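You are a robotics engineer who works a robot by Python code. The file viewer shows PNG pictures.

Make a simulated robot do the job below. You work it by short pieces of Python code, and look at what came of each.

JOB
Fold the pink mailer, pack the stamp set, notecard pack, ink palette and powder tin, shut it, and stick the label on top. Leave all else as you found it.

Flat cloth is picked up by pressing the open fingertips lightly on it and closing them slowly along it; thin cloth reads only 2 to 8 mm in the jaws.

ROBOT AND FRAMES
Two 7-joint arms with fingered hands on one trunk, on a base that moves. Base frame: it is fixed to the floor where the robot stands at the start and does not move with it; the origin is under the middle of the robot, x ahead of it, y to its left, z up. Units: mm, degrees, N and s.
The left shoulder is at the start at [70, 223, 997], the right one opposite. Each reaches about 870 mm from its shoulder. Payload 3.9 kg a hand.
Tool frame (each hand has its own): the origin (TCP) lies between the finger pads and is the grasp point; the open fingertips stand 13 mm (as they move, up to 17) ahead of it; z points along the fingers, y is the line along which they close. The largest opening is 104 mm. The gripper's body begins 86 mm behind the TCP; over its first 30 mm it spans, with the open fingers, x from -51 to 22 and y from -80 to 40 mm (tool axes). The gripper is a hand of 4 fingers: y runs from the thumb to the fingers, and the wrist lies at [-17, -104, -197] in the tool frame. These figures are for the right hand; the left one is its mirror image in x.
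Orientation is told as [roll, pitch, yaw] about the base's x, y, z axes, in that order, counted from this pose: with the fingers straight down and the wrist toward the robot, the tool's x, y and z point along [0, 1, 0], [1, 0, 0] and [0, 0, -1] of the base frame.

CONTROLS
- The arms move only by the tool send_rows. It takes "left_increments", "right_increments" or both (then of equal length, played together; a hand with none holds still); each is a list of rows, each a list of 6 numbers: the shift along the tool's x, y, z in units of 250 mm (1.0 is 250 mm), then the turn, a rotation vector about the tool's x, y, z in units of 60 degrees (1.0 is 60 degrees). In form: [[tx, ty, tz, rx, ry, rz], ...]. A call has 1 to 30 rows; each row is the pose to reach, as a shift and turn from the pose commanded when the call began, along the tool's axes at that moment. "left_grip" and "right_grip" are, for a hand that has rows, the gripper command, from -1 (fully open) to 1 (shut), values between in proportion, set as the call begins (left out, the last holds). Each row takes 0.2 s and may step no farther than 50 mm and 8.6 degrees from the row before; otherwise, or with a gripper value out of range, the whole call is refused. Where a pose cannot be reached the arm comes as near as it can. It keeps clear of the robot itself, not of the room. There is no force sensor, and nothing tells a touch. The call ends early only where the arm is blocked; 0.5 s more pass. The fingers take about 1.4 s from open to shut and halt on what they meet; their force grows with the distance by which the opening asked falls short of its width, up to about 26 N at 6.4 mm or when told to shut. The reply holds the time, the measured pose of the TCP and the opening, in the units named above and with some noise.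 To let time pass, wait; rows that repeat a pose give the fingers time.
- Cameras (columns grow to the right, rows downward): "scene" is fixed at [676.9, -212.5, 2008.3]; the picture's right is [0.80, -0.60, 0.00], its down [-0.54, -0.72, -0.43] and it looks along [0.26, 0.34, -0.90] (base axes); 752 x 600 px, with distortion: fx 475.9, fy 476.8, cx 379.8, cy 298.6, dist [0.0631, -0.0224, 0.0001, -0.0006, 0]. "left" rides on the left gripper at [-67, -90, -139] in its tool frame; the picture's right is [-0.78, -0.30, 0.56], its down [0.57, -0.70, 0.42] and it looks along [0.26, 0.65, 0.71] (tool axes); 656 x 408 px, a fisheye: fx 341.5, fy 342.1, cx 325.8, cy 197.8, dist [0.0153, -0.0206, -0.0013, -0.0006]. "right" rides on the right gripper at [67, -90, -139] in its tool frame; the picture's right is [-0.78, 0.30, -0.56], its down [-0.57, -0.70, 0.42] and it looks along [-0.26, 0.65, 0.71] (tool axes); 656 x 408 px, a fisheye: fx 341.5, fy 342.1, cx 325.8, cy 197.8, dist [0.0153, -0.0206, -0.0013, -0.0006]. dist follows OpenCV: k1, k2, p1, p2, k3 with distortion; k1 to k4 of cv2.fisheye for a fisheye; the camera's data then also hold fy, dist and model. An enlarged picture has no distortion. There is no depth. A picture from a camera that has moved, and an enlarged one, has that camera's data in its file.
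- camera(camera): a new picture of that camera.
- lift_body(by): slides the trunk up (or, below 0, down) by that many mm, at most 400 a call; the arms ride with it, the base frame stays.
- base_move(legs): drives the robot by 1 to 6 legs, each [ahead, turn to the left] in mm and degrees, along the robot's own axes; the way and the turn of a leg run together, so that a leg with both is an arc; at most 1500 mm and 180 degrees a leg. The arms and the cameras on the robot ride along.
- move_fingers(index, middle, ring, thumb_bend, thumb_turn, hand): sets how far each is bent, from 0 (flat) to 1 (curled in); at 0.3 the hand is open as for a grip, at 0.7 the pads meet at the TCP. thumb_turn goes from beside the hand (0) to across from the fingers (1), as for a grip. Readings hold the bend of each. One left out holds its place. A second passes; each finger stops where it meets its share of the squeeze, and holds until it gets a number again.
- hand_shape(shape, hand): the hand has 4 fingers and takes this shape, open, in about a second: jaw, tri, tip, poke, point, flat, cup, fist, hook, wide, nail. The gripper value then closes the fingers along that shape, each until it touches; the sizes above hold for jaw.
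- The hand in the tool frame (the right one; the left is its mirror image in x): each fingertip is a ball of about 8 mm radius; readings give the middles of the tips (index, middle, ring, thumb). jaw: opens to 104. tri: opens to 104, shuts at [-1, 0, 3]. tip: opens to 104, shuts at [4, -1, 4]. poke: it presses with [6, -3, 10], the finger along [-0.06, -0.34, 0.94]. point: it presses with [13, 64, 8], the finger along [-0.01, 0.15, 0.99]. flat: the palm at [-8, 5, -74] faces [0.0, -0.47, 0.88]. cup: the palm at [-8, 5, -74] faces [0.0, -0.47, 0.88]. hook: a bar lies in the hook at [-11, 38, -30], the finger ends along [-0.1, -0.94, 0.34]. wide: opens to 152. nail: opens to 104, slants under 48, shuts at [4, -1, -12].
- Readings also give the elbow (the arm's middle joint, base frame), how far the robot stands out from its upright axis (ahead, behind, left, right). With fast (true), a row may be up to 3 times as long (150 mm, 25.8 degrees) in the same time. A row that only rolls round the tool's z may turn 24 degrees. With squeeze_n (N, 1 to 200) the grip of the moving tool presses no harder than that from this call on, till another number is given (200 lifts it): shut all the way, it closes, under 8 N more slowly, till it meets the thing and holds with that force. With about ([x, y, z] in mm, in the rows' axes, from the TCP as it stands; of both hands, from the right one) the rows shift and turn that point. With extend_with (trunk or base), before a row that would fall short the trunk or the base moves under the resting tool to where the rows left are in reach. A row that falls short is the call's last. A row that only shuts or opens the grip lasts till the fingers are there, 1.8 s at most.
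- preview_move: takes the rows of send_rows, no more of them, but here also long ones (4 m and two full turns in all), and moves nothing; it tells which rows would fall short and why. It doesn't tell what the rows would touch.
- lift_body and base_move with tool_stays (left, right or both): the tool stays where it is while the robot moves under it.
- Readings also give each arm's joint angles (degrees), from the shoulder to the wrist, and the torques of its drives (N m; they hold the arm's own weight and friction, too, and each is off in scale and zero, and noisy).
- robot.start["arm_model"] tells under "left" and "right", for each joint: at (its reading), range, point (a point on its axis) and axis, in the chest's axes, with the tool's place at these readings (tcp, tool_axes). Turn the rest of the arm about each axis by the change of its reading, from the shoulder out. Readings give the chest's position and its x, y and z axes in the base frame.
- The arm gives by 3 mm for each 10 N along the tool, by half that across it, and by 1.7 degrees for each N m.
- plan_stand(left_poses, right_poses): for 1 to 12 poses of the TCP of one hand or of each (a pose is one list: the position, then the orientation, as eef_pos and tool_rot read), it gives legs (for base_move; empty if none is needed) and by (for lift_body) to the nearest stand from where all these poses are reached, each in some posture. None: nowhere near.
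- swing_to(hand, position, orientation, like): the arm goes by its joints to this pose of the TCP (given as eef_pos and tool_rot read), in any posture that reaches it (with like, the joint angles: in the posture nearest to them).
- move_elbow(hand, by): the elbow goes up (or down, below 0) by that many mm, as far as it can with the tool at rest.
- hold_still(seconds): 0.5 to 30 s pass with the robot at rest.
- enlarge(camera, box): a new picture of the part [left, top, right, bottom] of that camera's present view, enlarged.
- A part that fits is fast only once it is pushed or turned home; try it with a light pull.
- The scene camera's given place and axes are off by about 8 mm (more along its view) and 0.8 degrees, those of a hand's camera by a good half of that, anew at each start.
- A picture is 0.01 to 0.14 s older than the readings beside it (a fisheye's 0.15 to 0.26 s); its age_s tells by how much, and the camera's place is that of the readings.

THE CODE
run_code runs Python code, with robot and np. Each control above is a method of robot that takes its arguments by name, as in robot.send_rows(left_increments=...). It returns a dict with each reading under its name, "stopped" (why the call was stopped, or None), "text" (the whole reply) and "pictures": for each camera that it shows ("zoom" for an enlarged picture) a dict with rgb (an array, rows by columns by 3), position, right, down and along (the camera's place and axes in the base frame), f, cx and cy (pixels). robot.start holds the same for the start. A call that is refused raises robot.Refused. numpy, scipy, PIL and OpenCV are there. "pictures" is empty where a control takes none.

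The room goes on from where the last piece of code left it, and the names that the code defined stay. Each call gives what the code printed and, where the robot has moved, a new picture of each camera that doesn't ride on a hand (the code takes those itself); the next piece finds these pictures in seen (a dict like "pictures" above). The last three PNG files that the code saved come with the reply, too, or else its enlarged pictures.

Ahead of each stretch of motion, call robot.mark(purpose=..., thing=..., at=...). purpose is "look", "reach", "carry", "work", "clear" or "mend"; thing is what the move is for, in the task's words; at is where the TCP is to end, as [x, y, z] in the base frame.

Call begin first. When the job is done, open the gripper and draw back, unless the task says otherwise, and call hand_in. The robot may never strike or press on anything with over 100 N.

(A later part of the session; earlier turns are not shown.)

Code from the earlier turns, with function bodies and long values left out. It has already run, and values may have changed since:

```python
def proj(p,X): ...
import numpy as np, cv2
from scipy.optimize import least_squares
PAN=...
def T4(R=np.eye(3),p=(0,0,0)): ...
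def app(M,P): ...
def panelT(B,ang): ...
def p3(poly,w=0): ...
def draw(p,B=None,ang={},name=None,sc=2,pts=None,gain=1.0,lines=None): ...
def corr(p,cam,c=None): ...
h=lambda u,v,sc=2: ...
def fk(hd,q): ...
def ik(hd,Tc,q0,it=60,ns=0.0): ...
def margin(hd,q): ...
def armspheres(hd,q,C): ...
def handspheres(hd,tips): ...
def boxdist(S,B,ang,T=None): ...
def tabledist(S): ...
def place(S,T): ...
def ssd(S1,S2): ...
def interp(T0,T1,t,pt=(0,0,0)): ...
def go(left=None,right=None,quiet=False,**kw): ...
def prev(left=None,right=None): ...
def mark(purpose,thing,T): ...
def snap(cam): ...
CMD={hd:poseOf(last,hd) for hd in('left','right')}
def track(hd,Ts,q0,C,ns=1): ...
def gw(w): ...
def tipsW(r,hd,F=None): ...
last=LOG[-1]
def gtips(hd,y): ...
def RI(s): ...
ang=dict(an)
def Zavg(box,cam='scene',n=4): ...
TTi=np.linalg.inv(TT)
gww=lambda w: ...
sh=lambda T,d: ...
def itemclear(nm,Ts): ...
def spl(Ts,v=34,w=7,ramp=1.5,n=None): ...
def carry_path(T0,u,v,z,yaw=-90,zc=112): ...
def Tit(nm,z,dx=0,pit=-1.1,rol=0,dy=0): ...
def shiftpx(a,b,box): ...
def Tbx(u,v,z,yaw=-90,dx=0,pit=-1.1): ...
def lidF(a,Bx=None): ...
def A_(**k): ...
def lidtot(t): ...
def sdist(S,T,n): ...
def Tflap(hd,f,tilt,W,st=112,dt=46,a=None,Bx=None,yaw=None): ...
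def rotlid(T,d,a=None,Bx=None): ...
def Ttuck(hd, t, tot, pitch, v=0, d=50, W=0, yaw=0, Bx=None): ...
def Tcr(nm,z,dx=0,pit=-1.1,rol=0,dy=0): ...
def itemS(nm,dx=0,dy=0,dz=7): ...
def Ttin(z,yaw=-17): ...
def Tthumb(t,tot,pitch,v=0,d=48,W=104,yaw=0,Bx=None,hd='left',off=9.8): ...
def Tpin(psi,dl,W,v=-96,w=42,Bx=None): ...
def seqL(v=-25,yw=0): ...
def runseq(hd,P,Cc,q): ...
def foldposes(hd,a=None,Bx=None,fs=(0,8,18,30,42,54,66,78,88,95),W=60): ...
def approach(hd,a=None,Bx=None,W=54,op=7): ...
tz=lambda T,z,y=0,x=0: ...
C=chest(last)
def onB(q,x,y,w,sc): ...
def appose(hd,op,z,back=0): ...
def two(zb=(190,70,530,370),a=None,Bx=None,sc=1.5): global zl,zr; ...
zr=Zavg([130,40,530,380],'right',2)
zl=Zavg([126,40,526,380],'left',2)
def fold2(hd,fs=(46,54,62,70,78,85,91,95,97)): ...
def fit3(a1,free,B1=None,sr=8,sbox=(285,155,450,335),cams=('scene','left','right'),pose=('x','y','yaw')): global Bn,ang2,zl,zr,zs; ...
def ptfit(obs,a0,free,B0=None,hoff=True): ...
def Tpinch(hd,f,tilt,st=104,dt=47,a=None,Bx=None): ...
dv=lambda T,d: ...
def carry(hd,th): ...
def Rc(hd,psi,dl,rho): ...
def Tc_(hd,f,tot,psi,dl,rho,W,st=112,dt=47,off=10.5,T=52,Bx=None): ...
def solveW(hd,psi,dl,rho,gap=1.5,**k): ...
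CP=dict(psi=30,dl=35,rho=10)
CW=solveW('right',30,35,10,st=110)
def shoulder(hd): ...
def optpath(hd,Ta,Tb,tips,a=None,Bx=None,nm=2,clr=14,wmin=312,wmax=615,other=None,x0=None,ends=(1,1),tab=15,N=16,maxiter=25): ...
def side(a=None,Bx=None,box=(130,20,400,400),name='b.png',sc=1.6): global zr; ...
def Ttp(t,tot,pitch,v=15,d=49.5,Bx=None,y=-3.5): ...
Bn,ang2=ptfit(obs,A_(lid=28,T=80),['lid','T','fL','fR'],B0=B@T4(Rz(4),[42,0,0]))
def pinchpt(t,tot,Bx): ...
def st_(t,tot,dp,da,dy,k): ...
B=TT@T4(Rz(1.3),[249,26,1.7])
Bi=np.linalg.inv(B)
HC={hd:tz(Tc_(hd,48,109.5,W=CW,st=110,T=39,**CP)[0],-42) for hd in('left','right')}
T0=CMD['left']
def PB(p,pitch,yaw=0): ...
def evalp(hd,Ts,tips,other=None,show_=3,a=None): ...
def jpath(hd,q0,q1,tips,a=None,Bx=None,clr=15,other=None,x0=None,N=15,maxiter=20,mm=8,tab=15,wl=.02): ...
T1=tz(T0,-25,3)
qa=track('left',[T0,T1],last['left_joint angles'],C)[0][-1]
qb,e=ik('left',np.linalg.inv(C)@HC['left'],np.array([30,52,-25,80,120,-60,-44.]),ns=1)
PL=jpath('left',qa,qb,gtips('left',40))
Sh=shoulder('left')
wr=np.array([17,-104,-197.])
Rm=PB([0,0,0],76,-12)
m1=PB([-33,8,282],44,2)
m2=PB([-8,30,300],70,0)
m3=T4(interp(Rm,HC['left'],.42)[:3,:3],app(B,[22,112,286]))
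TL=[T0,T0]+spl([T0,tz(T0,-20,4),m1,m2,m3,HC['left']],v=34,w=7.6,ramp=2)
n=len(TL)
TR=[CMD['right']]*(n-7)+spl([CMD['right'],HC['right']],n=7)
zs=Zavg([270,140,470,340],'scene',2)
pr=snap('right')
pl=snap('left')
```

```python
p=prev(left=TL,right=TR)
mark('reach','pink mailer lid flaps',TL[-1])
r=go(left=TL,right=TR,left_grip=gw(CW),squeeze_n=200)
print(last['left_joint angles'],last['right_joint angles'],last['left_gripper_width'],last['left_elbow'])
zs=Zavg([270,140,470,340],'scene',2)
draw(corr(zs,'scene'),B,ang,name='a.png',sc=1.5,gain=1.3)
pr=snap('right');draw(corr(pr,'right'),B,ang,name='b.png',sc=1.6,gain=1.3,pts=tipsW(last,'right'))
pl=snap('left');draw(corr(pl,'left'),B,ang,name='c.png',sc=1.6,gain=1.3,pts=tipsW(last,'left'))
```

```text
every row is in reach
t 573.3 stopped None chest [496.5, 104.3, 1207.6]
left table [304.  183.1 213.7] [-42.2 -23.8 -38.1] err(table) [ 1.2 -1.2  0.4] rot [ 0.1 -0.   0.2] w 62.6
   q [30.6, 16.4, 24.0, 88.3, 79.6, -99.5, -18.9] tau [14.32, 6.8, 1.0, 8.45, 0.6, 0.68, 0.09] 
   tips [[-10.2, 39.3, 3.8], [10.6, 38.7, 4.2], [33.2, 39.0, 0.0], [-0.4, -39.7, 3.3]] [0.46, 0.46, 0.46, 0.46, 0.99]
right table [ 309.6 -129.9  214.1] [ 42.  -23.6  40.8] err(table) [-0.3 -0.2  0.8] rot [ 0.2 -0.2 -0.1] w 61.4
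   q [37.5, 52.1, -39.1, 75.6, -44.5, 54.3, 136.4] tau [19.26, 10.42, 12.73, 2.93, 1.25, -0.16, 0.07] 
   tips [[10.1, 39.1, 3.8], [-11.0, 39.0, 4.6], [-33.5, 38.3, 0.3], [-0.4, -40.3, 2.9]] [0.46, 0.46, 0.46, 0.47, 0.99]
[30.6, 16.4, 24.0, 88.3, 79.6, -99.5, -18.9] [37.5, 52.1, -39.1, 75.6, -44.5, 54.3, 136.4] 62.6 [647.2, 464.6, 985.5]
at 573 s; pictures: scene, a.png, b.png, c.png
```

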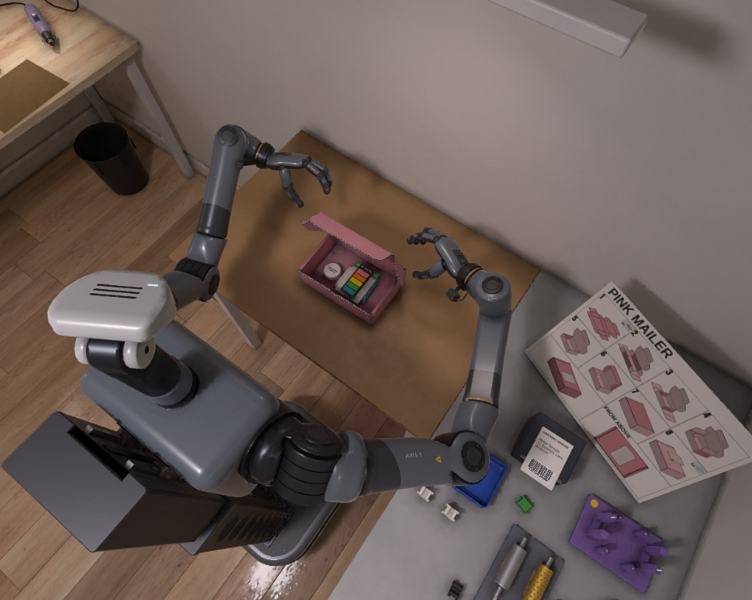

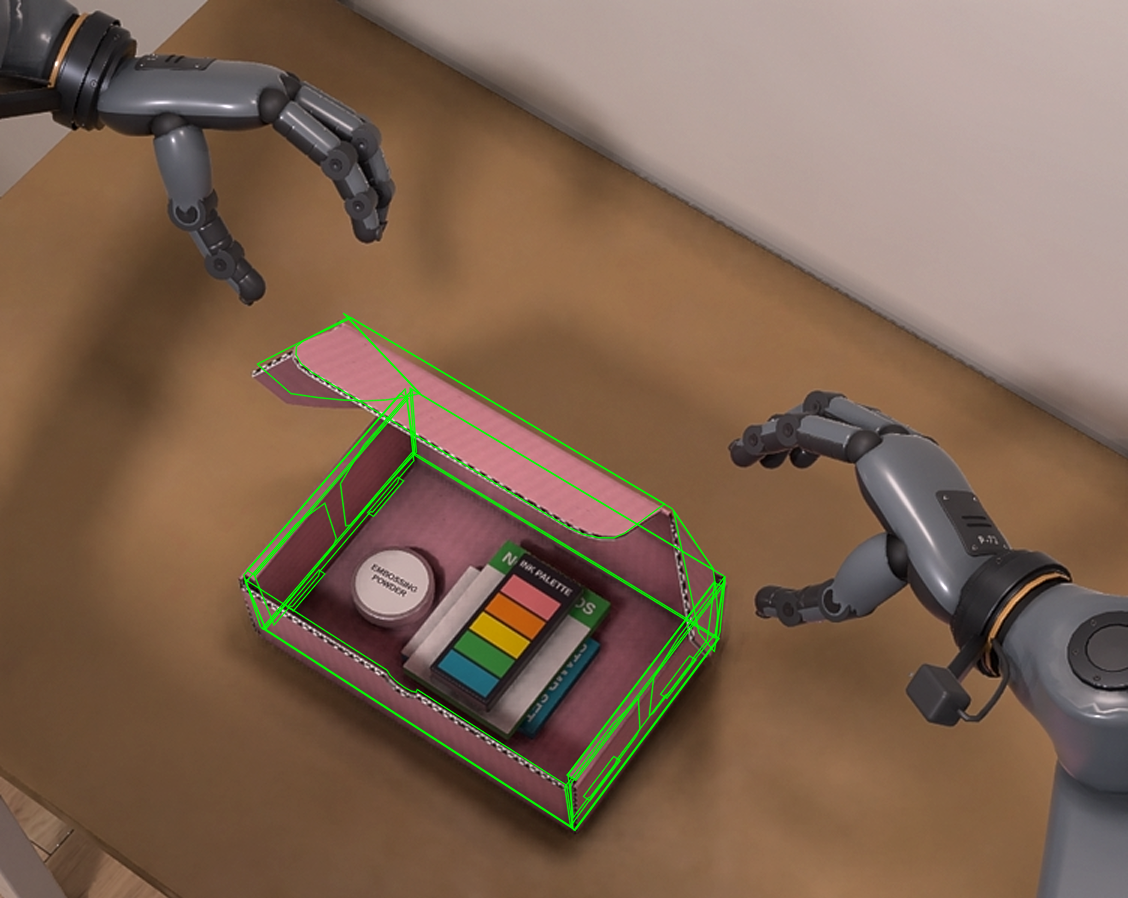

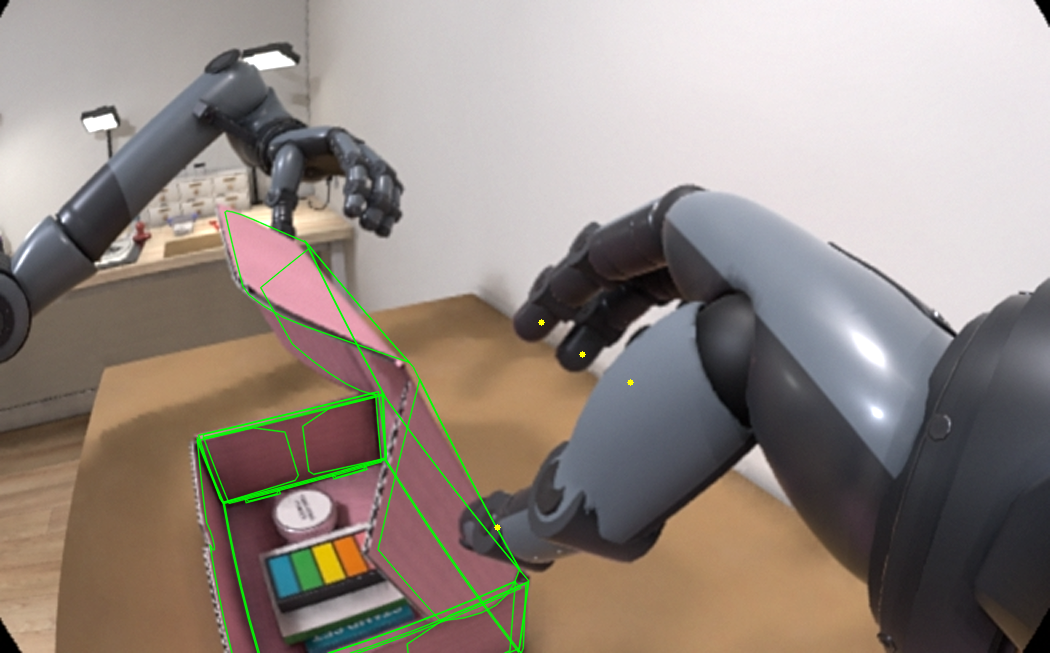

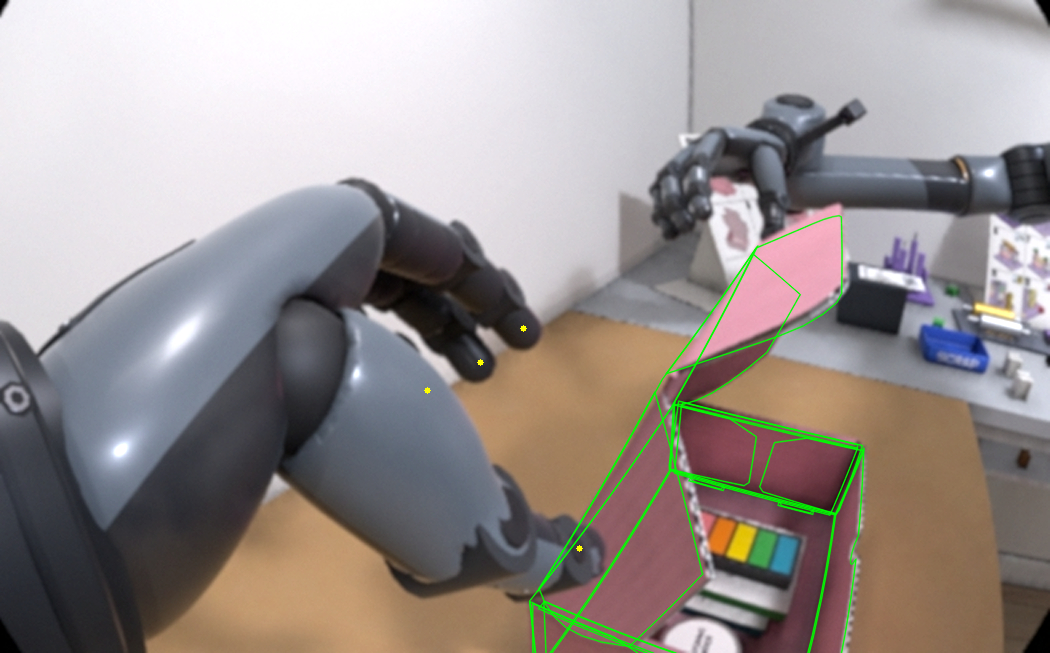

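```python
fit3(ang,['lid','fL','fR','T'],sr=10)
print(ang2)
print([j['range'] for j in robot.start['arm_model']['left']['joints']] if 'joints' in robot.start['arm_model']['left'] else robot.start['arm_model']['left'])
```

```text
[44, 95, 197] med 0.83 {'x': (-1.0, 0.6), 'y': (-0.6, 0.5), 'yaw': (1.1, 0.3), 'lid': (24.8, 0.3), 'fL': (50.5, 1.7), 'fR': (48.0, 40.0), 'T': (34.8, 1.2)}
(array([248. ,  25.4,   1.7]), array([0. , 0. , 2.4]))
{'B': 86, 'lid': np.float64(24.7572894169491), 'eBL': 90, 'eBR': 90, 'F': 87, 'eFL': 90, 'eFR': 90, 'sL': 90, 'rL': 94, 'iL': 86, 'T': np.float64(34.799266591493456), 'sR': 90, 'fR': np.float64(48.00001144531124), 'fL': np.float64(50.465237144474266), 'rR': 96, 'iR': 84}
{'at': [1.04, 54.97, 41.01, 132.79, 68.45, -108.05, 17.31], 'range': [[-66.0, 170.0], [-23.0, 147.0], [-147.0, 147.0], [2.0, 144.0], [-164.0, 164.0], [-115.0, 115.0], [-172.0, 172.0]], 'point': [[69.8, 153.4, 0.1], [70.2, 222.9, 0.1], [71.5, 293.9, -49.7], [96.6, 470.8, -149.4], [170.8, 465.4, -64.2], [310.2, 458.6, 130.7], [343.3, 458.6, 86.8]], 'axis': [[0.0, -0.9553, -0.2957], [0.9998, -0.0053, 0.0174], [-0.0144, -0.8189, 0.5737], [0.6646, -0.4365, -0.6065], [-0.5385, 0.2828, -0.7937], [-0.2378, -0.9547, -0.1789], [-0.6016, 0.0002, 0.7988]], 'slides': [False, False, False, False, False, False, False], 'tcp': [414.6, 441.8, -65.8], 'tool_axes': [[0.0001, 1.0, -0.0001], [1.0, -0.0001, -0.0002], [-0.0002, -0.0001, -1.0]]}
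at 573 s; pictures: a.png, b.png, c.png
```

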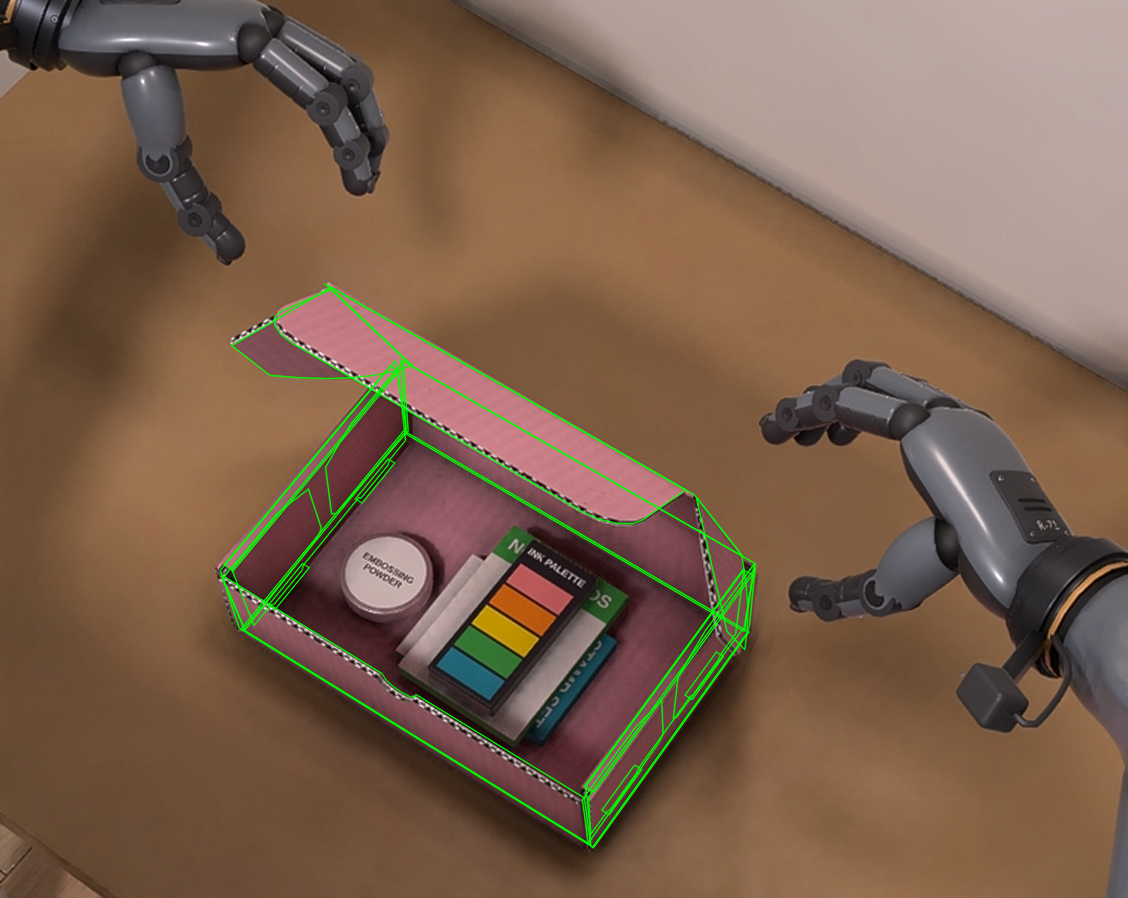

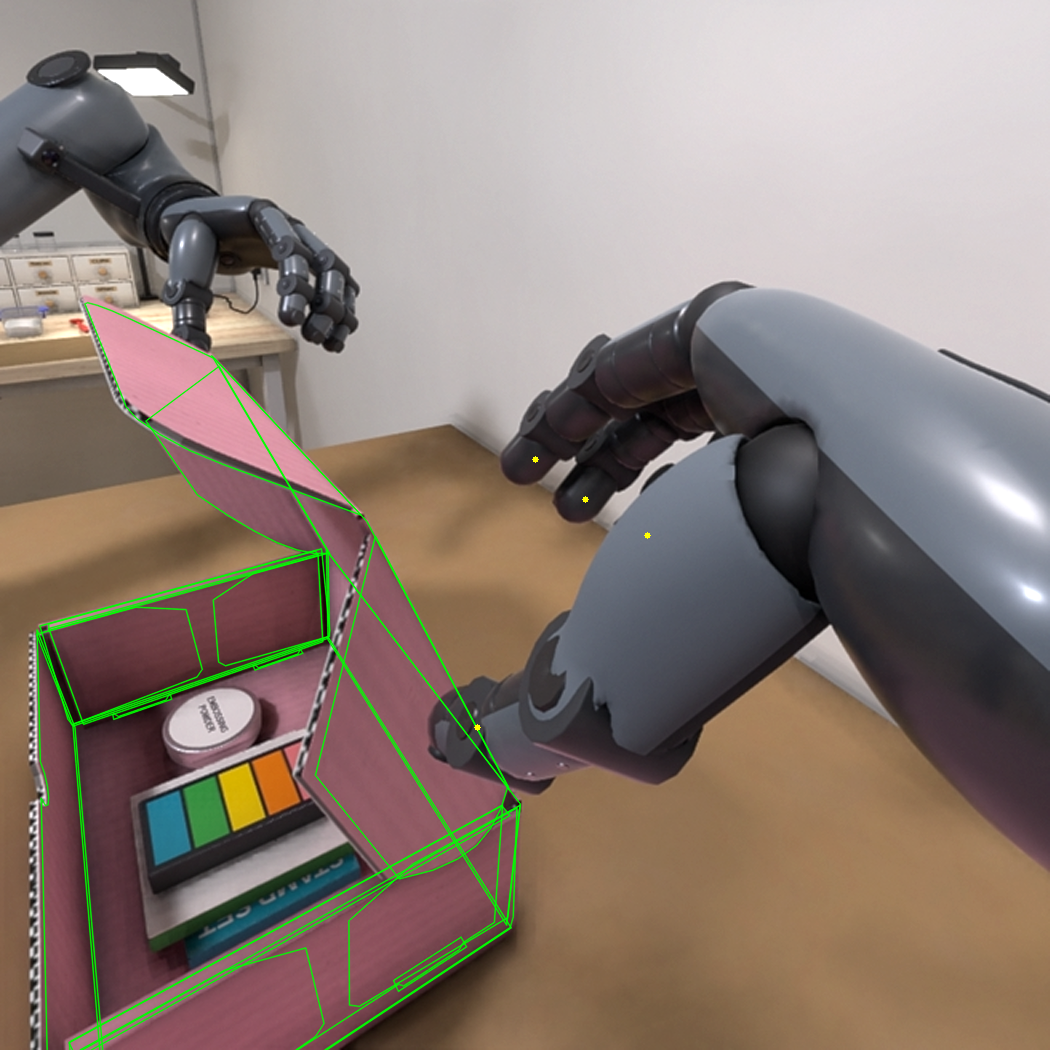

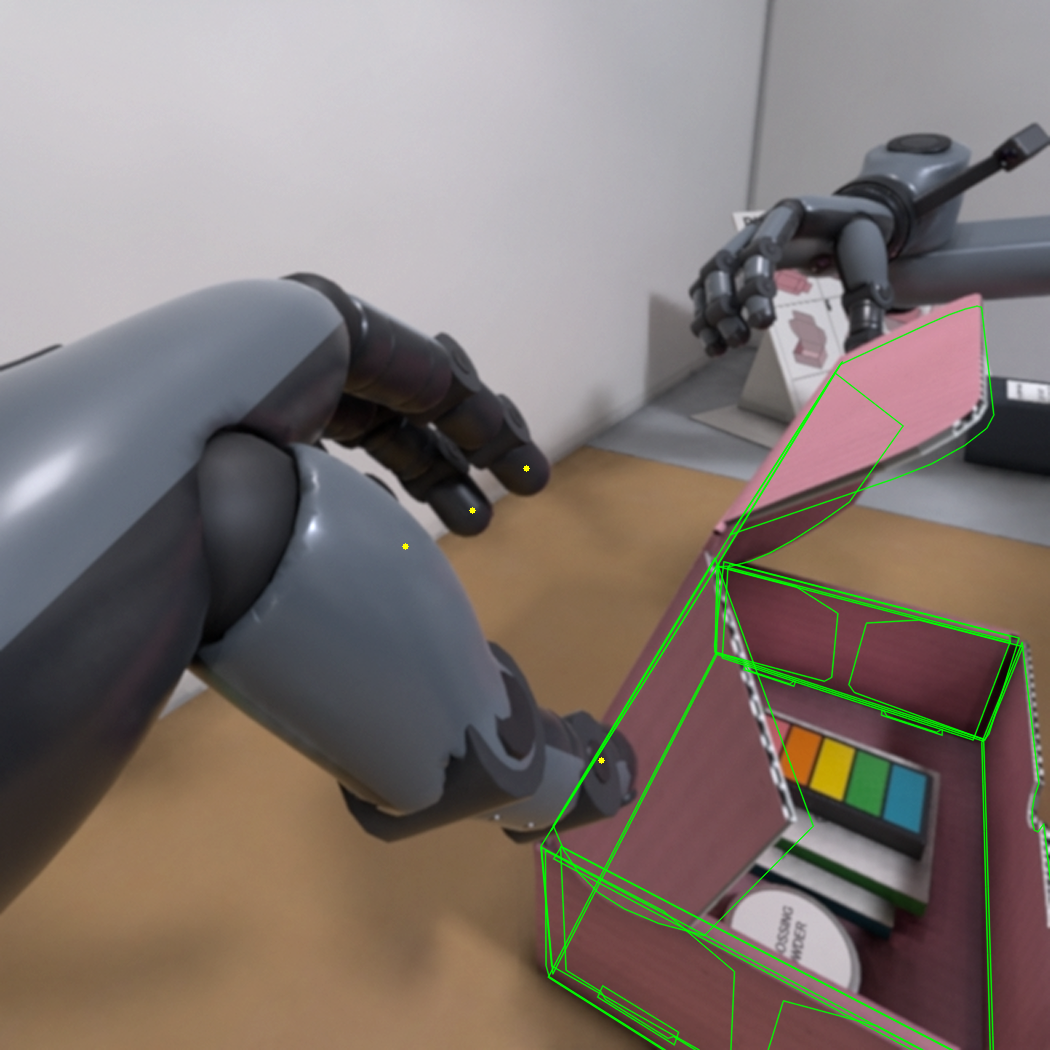

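```python
for k,v in PAN.items():
    print(k,v if not isinstance(v,np.ndarray) else np.round(v,1).tolist())
for nm,z,c in [('a.png',zs,'scene'),('b.png',zr,'right'),('c.png',zl,'left')]:
    draw(corr(z,c),None,name=nm,sc=1.6,gain=1.4)
print(zs['rgb'].shape,zr['rgb'].shape)
```

```text
base (None, None, None, [(-78.5, -120), (-78.5, 120), (78.5, 120), (78.5, -120)])
F ('base', (-78.5, 0), (0, 1), [(-78.5, -117.5), (-151, -117.5), (-151, -11), (-145, -9.5), (-141.3, -5.5), (-140, 0), (-141.3, 5.5), (-145, 9.5), (-151, 11), (-151, 117.5), (-78.5, 117.5)])
B ('base', (78.5, 0), (0, -1), [(78.5, -117.5), (151, -117.5), (151, 117.5), (78.5, 117.5)])
eFL ('F', (0, 117.5), (1, 0), [(-81.7, 117.5), (-81.7, 187.5), (-86, 191.5), (-133.3, 191.5), (-146, 166.5), (-149, 117.5)])
eFR ('F', (0, -117.5), (-1, 0), [(-81.7, -117.5), (-81.7, -187.5), (-86, -191.5), (-133.3, -191.5), (-146, -166.5), (-149, -117.5)])
eBL ('B', (0, 117.5), (1, 0), [(81.7, 117.5), (81.7, 187.5), (86, 191.5), (133.3, 191.5), (146, 166.5), (149, 117.5)])
eBR ('B', (0, -117.5), (-1, 0), [(81.7, -117.5), (81.7, -187.5), (86, -191.5), (133.3, -191.5), (146, -166.5), (149, -117.5)])
sL ('base', (0, 120), (1, 0), [(-78.5, 120), (-80, 126), (-80, 193.5), (80, 193.5), (80, 126), (78.5, 120)])
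sR ('base', (0, -120), (-1, 0), [(-78.5, -120), (-80, -126), (-80, -193.5), (80, -193.5), (80, -126), (78.5, -120)])
rL ('sL', (0, 193.5), (1, 0), [(-76, 193.5), (-76, 199.7), (76, 199.7), (76, 193.5)])
rR ('sR', (0, -193.5), (-1, 0), [(-76, -193.5), (-76, -199.7), (76, -199.7), (76, -193.5)])
iL ('rL', (0, 199.7), (1, 0), [(-76, 199.7), (-73, 270.5), (-57, 270.5), (-55, 273.6), (-28.5, 273.6), (-26.5, 270.5), (26.5, 270.5), (28.5, 273.6), (55, 273.6), (57, 270.5), (73, 270.5), (76, 199.7)])
iR ('rR', (0, -199.7), (-1, 0), [(-76, -199.7), (-73, -270.5), (-57, -270.5), (-55, -273.6), (-28.5, -273.6), (-26.5, -270.5), (26.5, -270.5), (28.5, -273.6), (55, -273.6), (57, -270.5), (73, -270.5), (76, -199.7)])
lid ('B', (151, 0), (0, -1), [(151, -109.7), (304.7, -109.7), (304.7, 109.7), (151, 109.7)])
fL ('lid', (0, 109.7), (1, 0), [(153.5, 109.7), (155.5, 120), (161, 130.5), (170, 141), (183, 151.5), (199, 162), (218.5, 172.7), (276, 172.7), (298, 109.7)])
fR ('lid', (0, -109.7), (-1, 0), [(153.5, -109.7), (155.5, -120), (161, -130.5), (170, -141), (183, -151.5), (199, -162), (218.5, -172.7), (276, -172.7), (298, -109.7)])
T ('lid', (304.7, 0), (0, -1), [(304.7, -104.5), (349, -104.5), (357.5, -103), (364.5, -98), (369.3, -91), (371, -82.5), (371, 82.5), (369.3, 91), (364.5, 98), (357.5, 103), (349, 104.5), (304.7, 104.5)])
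(599, 752, 3) (656, 656, 3)
at 573 s; pictures: a.png, b.png, c.png
```

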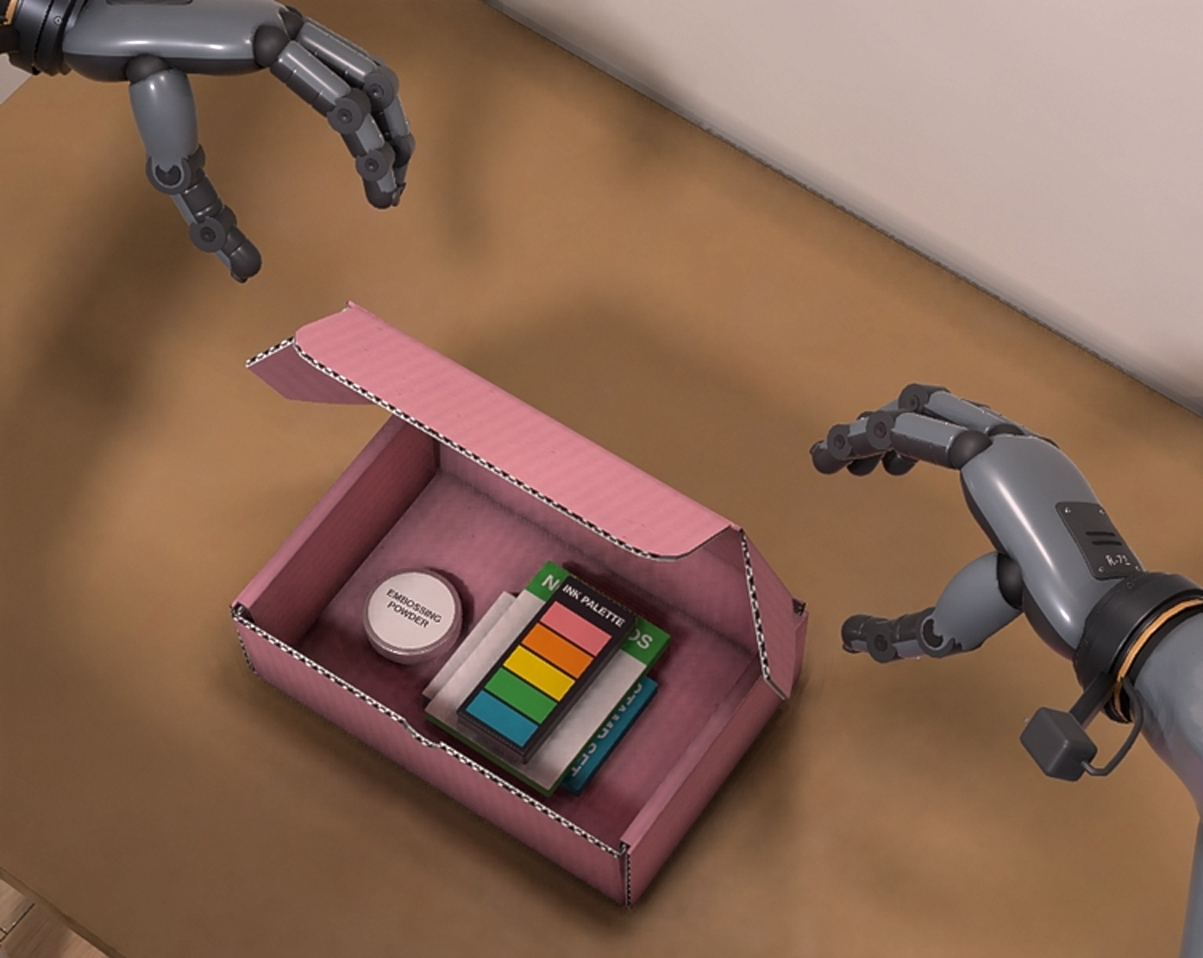

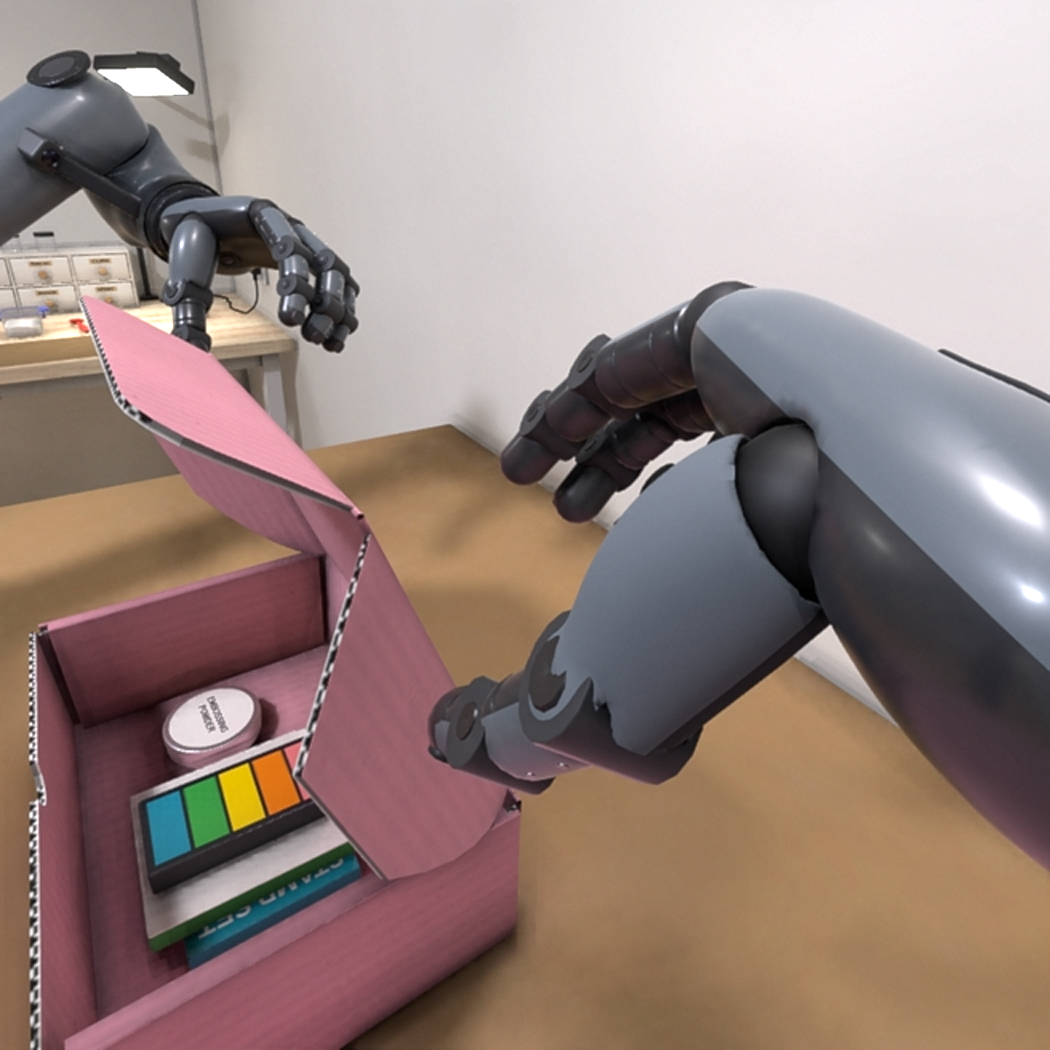

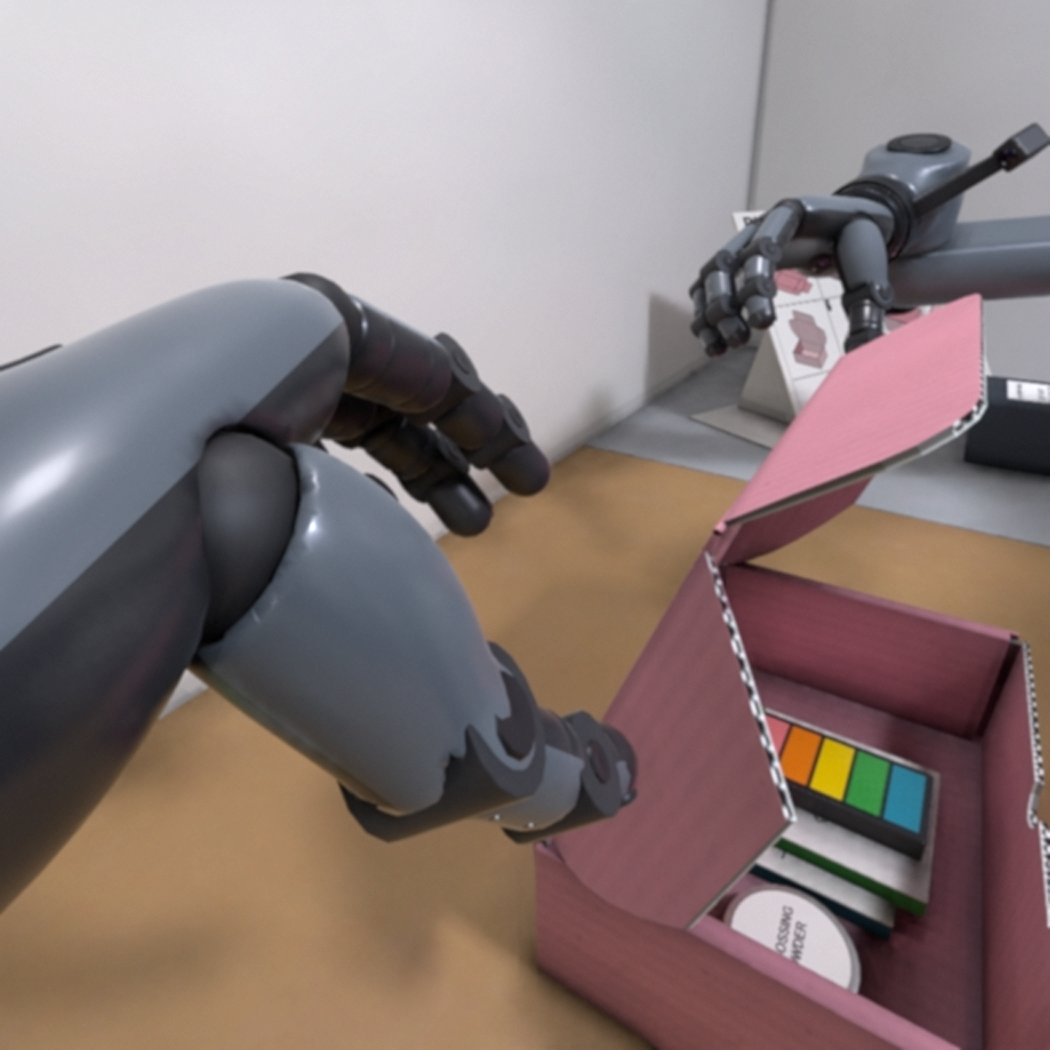

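```python
obs=[(zs,'scene',1.6,[('fL',(276,172.7),(247,363)),('fL',(218.5,172.7),(289,399)),('lid',(304.7,109.7),(350,304)),('lid',(304.7,-109.7),(741,529)),('fR',(276,-172.7),(766,677)),('fR',(218.5,-172.7),(786,698)),('F',(-151,117.5),(233,613)),('F',(-151,-117.5),(624,855)),('F',(-140,0),(421,741)),('F',(-78.5,-117.5),(628,906))]),
(zr,'right',1.6,[('fR',(276,-172.7),(298,774)),('fR',(218.5,-172.7),(385,879)),('fR',(298,-109.7),(366,536)),('lid',(304.7,-109.7),(360,515)),('F',(-151,117.5),(33,634)),('F',(-140,0),(42,790))]),
(zl,'left',1.6,[('fL',(276,172.7),(791,820)),('fL',(218.5,172.7),(688,928)),('fL',(298,109.7),(708,555)),('lid',(304.7,109.7),(719,529)),('F',(-151,-117.5),(1027,645)),('F',(-140,0),(1031,810))])]
Bn,ang2=ptfit(obs,A_(T=35),['lid','fL','fR','F'])
for nm,z,c in [('a.png',zs,'scene'),('b.png',zr,'right'),('c.png',zl,'left')]:
    draw(corr(z,c),Bn,ang2,name=nm,sc=1.5,gain=1.4)
```

```text
(array([249.1,  25.1,   1.7]), array([0. , 0. , 1.8])) {'lid': 25.3, 'fL': 48.0, 'fR': 51.4, 'F': 86.3} res [0.2, -0.7, 0.1, -2.0, -0.3, -0.9, -0.0, 0.0, 0.3, 0.0, 0.4, -0.5, 0.7, -0.4, -1.0, -0.5, 1.3, -0.8, -0.1, -1.2, -0.2, 0.2, -0.1, -0.7, 1.4, -0.3, 0.5, 1.2, 1.0, -6.3, 0.8, 1.6, 1.0, -0.1, -0.0, -0.2, 1.0, -1.2, 0.9, 1.3, 0.8, -5.1, 2.5, 4.1]
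at 573 s; pictures: a.png, b.png, c.png
```

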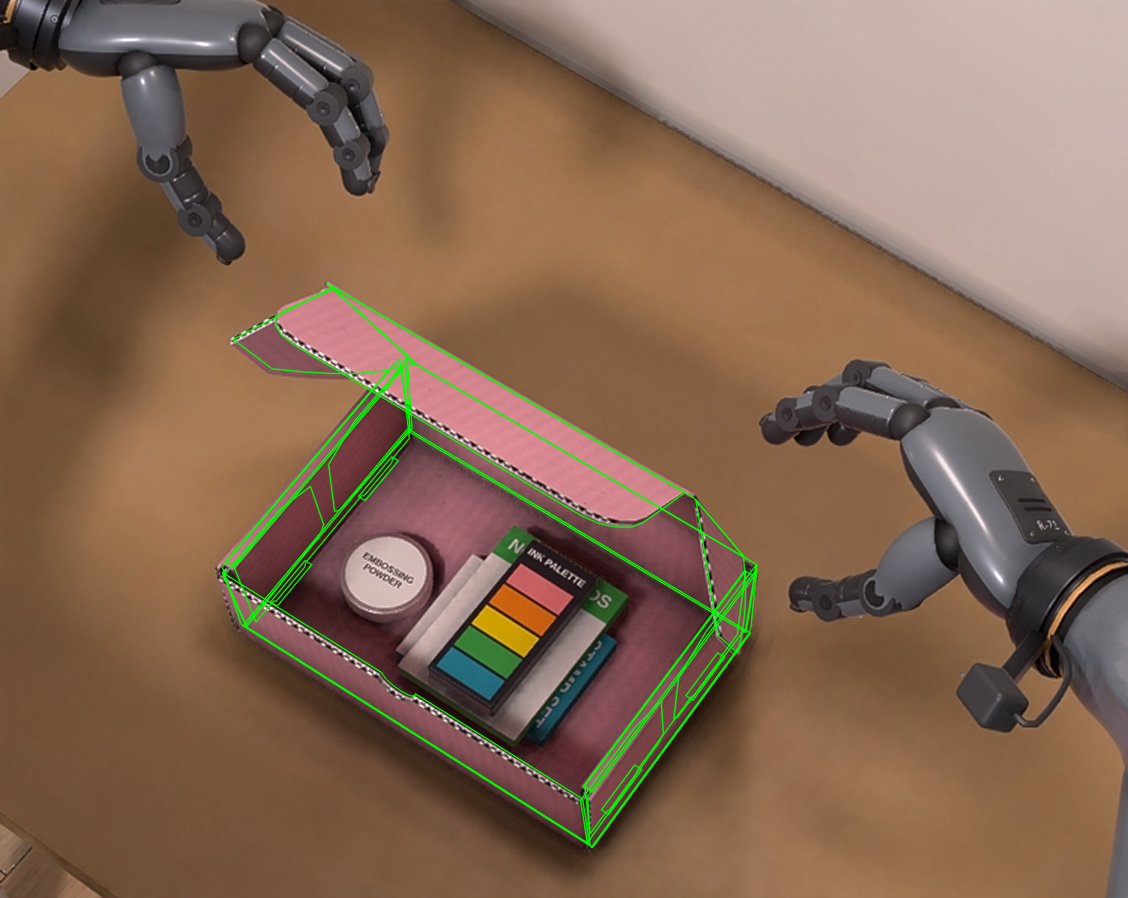

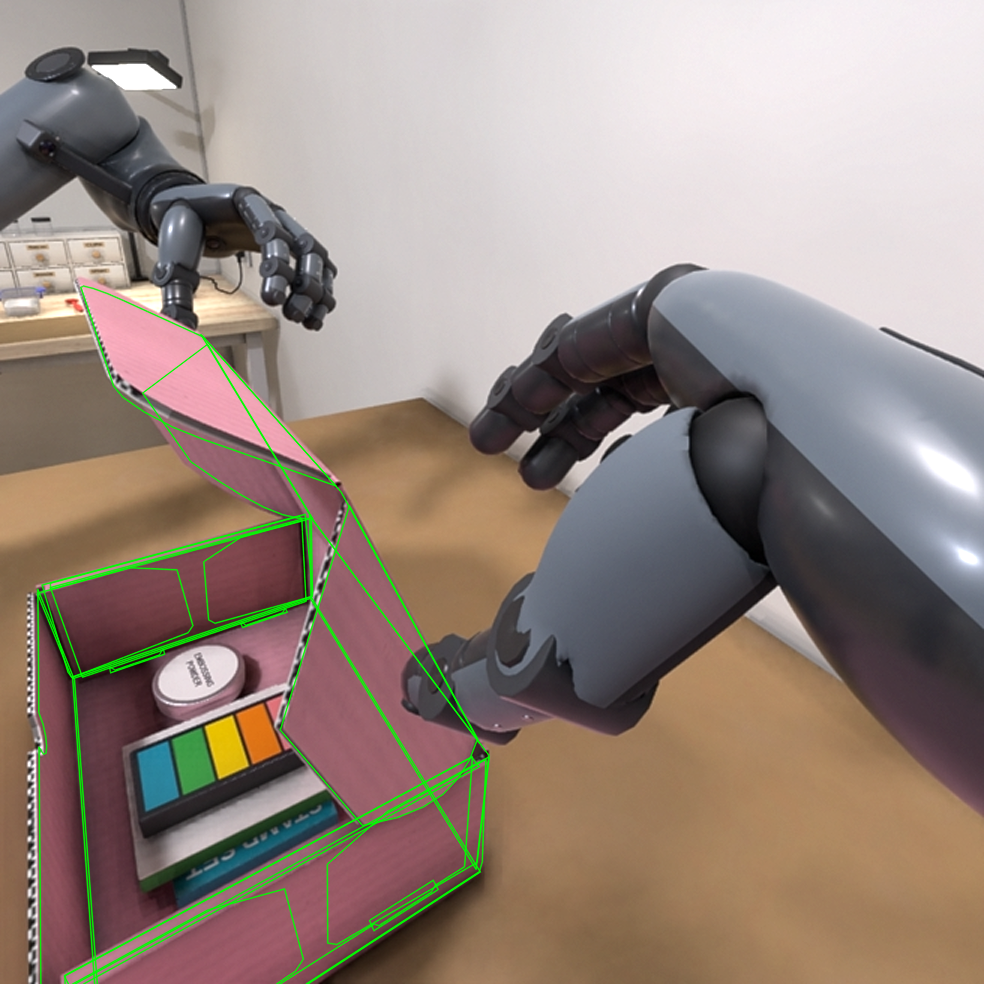

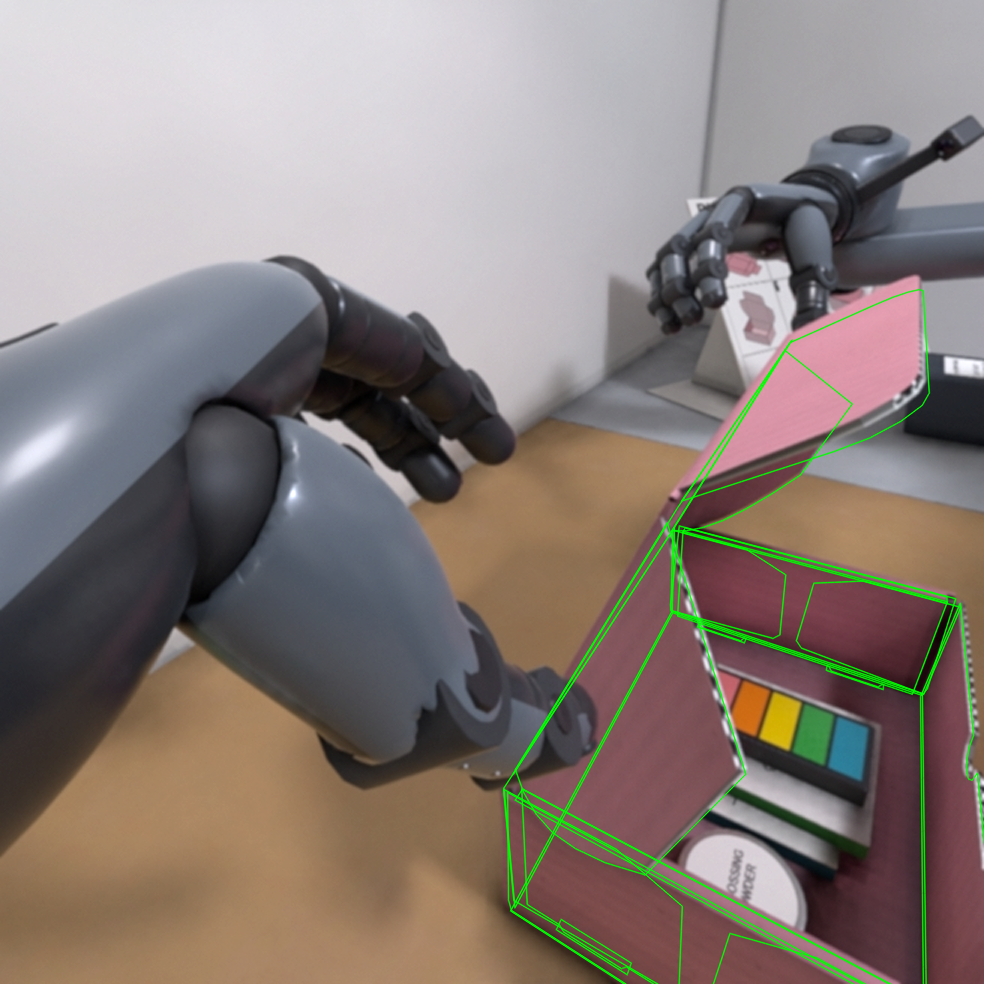

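```python
B=Bn;Bi=np.linalg.inv(B);ang=dict(ang2);ang['T']=33
for f,tot in [(44,111),(50,111),(60,110),(70,109),(80,108),(88,107),(94,107),(94,122),(94,138)]:
    T,a,tips=Tc_('right',f,tot,W=CW,st=110,T=33,**CP);L=np.linalg.inv(lidF(a))
    P=app(L@T,tips);D=boxdist(place(handspheres('right',tips),T),B,a)
    print(f,tot,np.round(P).astype(int).tolist(),{k:(round(float(v.min()),1),int(v.argmin())) for k,v in D.items() if v.min()<14})
# flap clearance over the side wall
for tot in [104,108,111,114,120,130,138,146]:
    a=A_(lid=lidtot(tot),fL=90,fR=90);Tf=panelT(B,a)['fL']
    print(tot,np.round(app(Bi@Tf,p3(PAN['fL'][3]))[:,[0,2]]).astype(int).tolist())
print(np.round(handspheres('right',gtips('right',CW/2+8.5)),0).tolist())
```

```text
44 111 [[34, -99, 128], [43, -108, 111], [54, -119, 96], [-25, -151, 110]] {'fR': (1.7, 3)}
50 111 [[29, -96, 128], [39, -105, 111], [50, -116, 96], [-29, -148, 110]] {'fR': (1.7, 3)}
60 110 [[23, -91, 128], [32, -99, 111], [44, -111, 96], [-35, -142, 110]] {'fR': (1.7, 3)}
70 109 [[18, -84, 128], [27, -92, 111], [38, -104, 96], [-41, -136, 110]] {'lid': (9.2, 0), 'fR': (1.7, 3)}
80 108 [[14, -76, 128], [23, -85, 111], [35, -97, 96], [-44, -128, 110]] {'lid': (5.4, 0), 'fR': (1.7, 3)}
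88 107 [[12, -70, 128], [21, -79, 111], [32, -90, 96], [-47, -122, 110]] {'lid': (3.2, 0), 'fR': (1.7, 3)}
94 107 [[11, -65, 128], [20, -74, 111], [31, -85, 96], [-48, -117, 110]] {'lid': (2.2, 0), 'fR': (1.7, 3)}
94 122 [[11, -65, 128], [20, -74, 111], [31, -85, 96], [-48, -117, 110]] {'lid': (2.2, 0), 'fR': (1.7, 3)}
94 138 [[11, -65, 128], [20, -74, 111], [31, -85, 96], [-48, -117, 110]] {'lid': (2.2, 0), 'fR': (1.7, 3)}
104 [[83, 74], [72, 73], [61, 76], [49, 82], [35, 92], [21, 105], [6, 122], [-8, 178], [48, 214]]
108 [[83, 74], [72, 73], [61, 75], [48, 80], [34, 89], [19, 101], [3, 116], [-15, 171], [38, 211]]
111 [[83, 74], [72, 72], [61, 73], [48, 78], [33, 86], [18, 98], [1, 112], [-20, 166], [31, 209]]
114 [[83, 74], [72, 71], [60, 72], [47, 76], [32, 84], [16, 94], [-1, 108], [-25, 160], [24, 206]]
120 [[82, 74], [72, 70], [61, 70], [47, 72], [31, 78], [14, 87], [-5, 98], [-34, 148], [10, 199]]
130 [[82, 73], [73, 68], [61, 66], [47, 66], [31, 69], [13, 75], [-8, 83], [-45, 127], [-11, 184]]
138 [[82, 73], [73, 67], [62, 63], [48, 61], [32, 62], [13, 65], [-9, 70], [-51, 108], [-26, 170]]
146 [[81, 73], [74, 66], [64, 60], [50, 56], [34, 55], [15, 55], [-8, 57], [-55, 89], [-38, 154]]
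[[10.0, 40.0, 4.0, 8.0], [-11.0, 40.0, 4.0, 8.0], [-33.0, 40.0, 0.0, 8.0], [0.0, -40.0, 2.0, 8.0], [13.0, 28.0, -73.0, 12.0], [13.0, 34.0, -62.0, 12.0], [12.0, 40.0, -50.0, 11.0], [12.0, 47.0, -39.0, 10.0], [11.0, 47.0, -27.0, 10.0], [11.0, 47.0, -15.0, 10.0], [10.0, 43.0, -5.0, 9.0], [-11.0, 33.0, -71.0, 12.0], [-11.0, 42.0, -60.0, 12.0], [-11.0, 51.0, -49.0, 11.0], [-11.0, 60.0, -37.0, 10.0], [-11.0, 57.0, -24.0, 10.0], [-11.0, 55.0, -11.0, 10.0], [-11.0, 47.0, -3.0, 9.0], [-35.0, 27.0, -74.0, 12.0], [-35.0, 35.0, -63.0, 12.0], [-34.0, 43.0, -53.0, 11.0], [-34.0, 51.0, -42.0, 10.0], [-34.0, 51.0, -30.0, 10.0], [-34.0, 50.0, -17.0, 10.0], [-33.0, 45.0, -9.0, 9.0], [0.0, -31.0, -92.0, 19.0], [0.0, -35.0, -78.0, 17.0], [0.0, -39.0, -64.0, 16.0], [0.0, -44.0, -50.0, 14.0], [0.0, -44.0, -35.0, 12.0], [0.0, -44.0, -20.0, 11.0], [0.0, -42.0, -9.0, 10.0], [7.0, -40.0, -112.0, 18.0], [7.0, -26.0, -104.0, 17.0], [7.0, -12.0, -96.0, 16.0], [7.0, 2.0, -89.0, 16.0], [7.0, 16.0, -81.0, 15.0], [-13.0, -40.0, -112.0, 18.0], [-13.0, -26.0, -104.0, 17.0], [-13.0, -12.0, -96.0, 16.0], [-13.0, 2.0, -89.0, 16.0], [-13.0, 16.0, -81.0, 15.0], [-34.0, -40.0, -112.0, 18.0], [-34.0, -26.0, -104.0, 17.0], [-34.0, -12.0, -96.0, 16.0], [-34.0, 2.0, -89.0, 16.0], [-34.0, 16.0, -81.0, 15.0], [-17.0, -52.0, -127.0, 36.0], [-17.0, -68.0, -150.0, 41.0], [-17.0, -85.0, -172.0, 46.0], [70.0, -100.0, -148.0, 24.0], [35.0, -80.0, -150.0, 14.0]]
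at 573 s; pictures: none, as the robot has not moved
```

```python
def Cp(hd,f,tot,**k): return Tc_(hd,f,tot,W=CW,st=110,T=33,**CP,**k)[0]
FS=[(40,111),(48,111),(56,110.5),(64,109.5),(72,108.5),(80,107.5),(88,107),(95,107)]
PP={}
for hd in ('left','right'):
    Ts=[CMD[hd]]+[Cp(hd,f,t) for f,t in FS]
    PP[hd]=spl(Ts,v=8,w=3,ramp=1.5,n=14)
    tips=gtips(hd,CW/2+8.5)
    Q=evalp(hd,PP[hd]+[Cp(hd,95,t) for t in range(110,143,4)],tips)
    print([np.round(app(Bi,app(T,tips[3]))).tolist() for T in PP[hd]])
def tri(obs):
    def res(X): return np.concatenate([(proj(corr(p,c),X)[0]-np.array(h(*uv,1.6))) for p,c,uv in obs])
    s=least_squares(res,app(B,[0,0,40]));return np.round(app(Bi,s.x),1),np.round(s.fun,1)
print('cards front right top',tri([(zs,'scene',(552,790)),(zr,'right',(149,938)),(zl,'left',(939,776))]))
print('cards front left top',tri([(zs,'scene',(425,705)),(zl,'left',(925,901))]))
print('palette front right top',tri([(zs,'scene',(528,757)),(zr,'right',(149,877)),(zl,'left',(930,775))]))
```

```text
left 23 [[30, 17, 24, 89, 80, -99, -19], [28, 15, 22, 90, 79, -97, -21], [26, 14, 21, 92, 79, -95, -21], [23, 13, 19, 95, 78, -94, -18], [23, 11, 17, 97, 77, -93, -15], [18, 10, 17, 102, 77, -91, -21], [12, 7, 17, 108, 79, -88, -34], [6, 4, 18, 111, 81, -86, -49]] [  4.   3.  19. 111.  83. -86. -55.] E 0.0 dq 5.0
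left box -11 ('fL', 15, 29) table 95 clutter 586 other 999 jm 16
[[30.0, 178.0, 193.0], [30.0, 174.0, 187.0], [29.0, 170.0, 182.0], [28.0, 165.0, 178.0], [27.0, 161.0, 173.0], [25.0, 156.0, 169.0], [22.0, 151.0, 166.0], [17.0, 148.0, 164.0], [13.0, 143.0, 163.0], [10.0, 137.0, 163.0], [9.0, 131.0, 163.0], [7.0, 125.0, 163.0], [6.0, 118.0, 163.0], [6.0, 116.0, 163.0]]
right 23 [[37, 52, -39, 75, -44, 54, 136], [37, 50, -40, 75, -45, 53, 134], [36, 48, -40, 76, -46, 51, 133], [35, 49, -42, 78, -47, 49, 136], [37, 48, -44, 79, -48, 47, 139], [32, 48, -41, 84, -49, 44, 133], [23, 46, -36, 90, -51, 40, 119], [14, 42, -31, 93, -52, 40, 102]] [ 11.  40. -30.  93. -52.  40.  97.] E 0.0 dq 6.0
right box -12 ('fR', 15, 29) table 89 clutter 90 other 999 jm 32
[[27.0, -177.0, 193.0], [27.0, -173.0, 187.0], [27.0, -169.0, 182.0], [27.0, -165.0, 178.0], [26.0, -160.0, 173.0], [25.0, -156.0, 169.0], [22.0, -151.0, 165.0], [17.0, -148.0, 164.0], [13.0, -143.0, 163.0], [10.0, -137.0, 163.0], [9.0, -131.0, 163.0], [7.0, -124.0, 163.0], [6.0, -118.0, 163.0], [6.0, -116.0, 163.0]]
cards front right top (array([-55.8, -55.2,  19.5]), array([-0.2, -1. ,  1. ,  0.5,  1.4,  0.1]))
cards front left top (array([-52.9,  24.9,  22. ]), array([ 1.9, -1.4,  1.1,  0.9]))
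palette front right top (array([-51.2, -38.6,  32.6]), array([ 0.6, -1.8,  1.8,  0.5,  3. ,  0.7]))
at 573 s; pictures: none, as the robot has not moved
```

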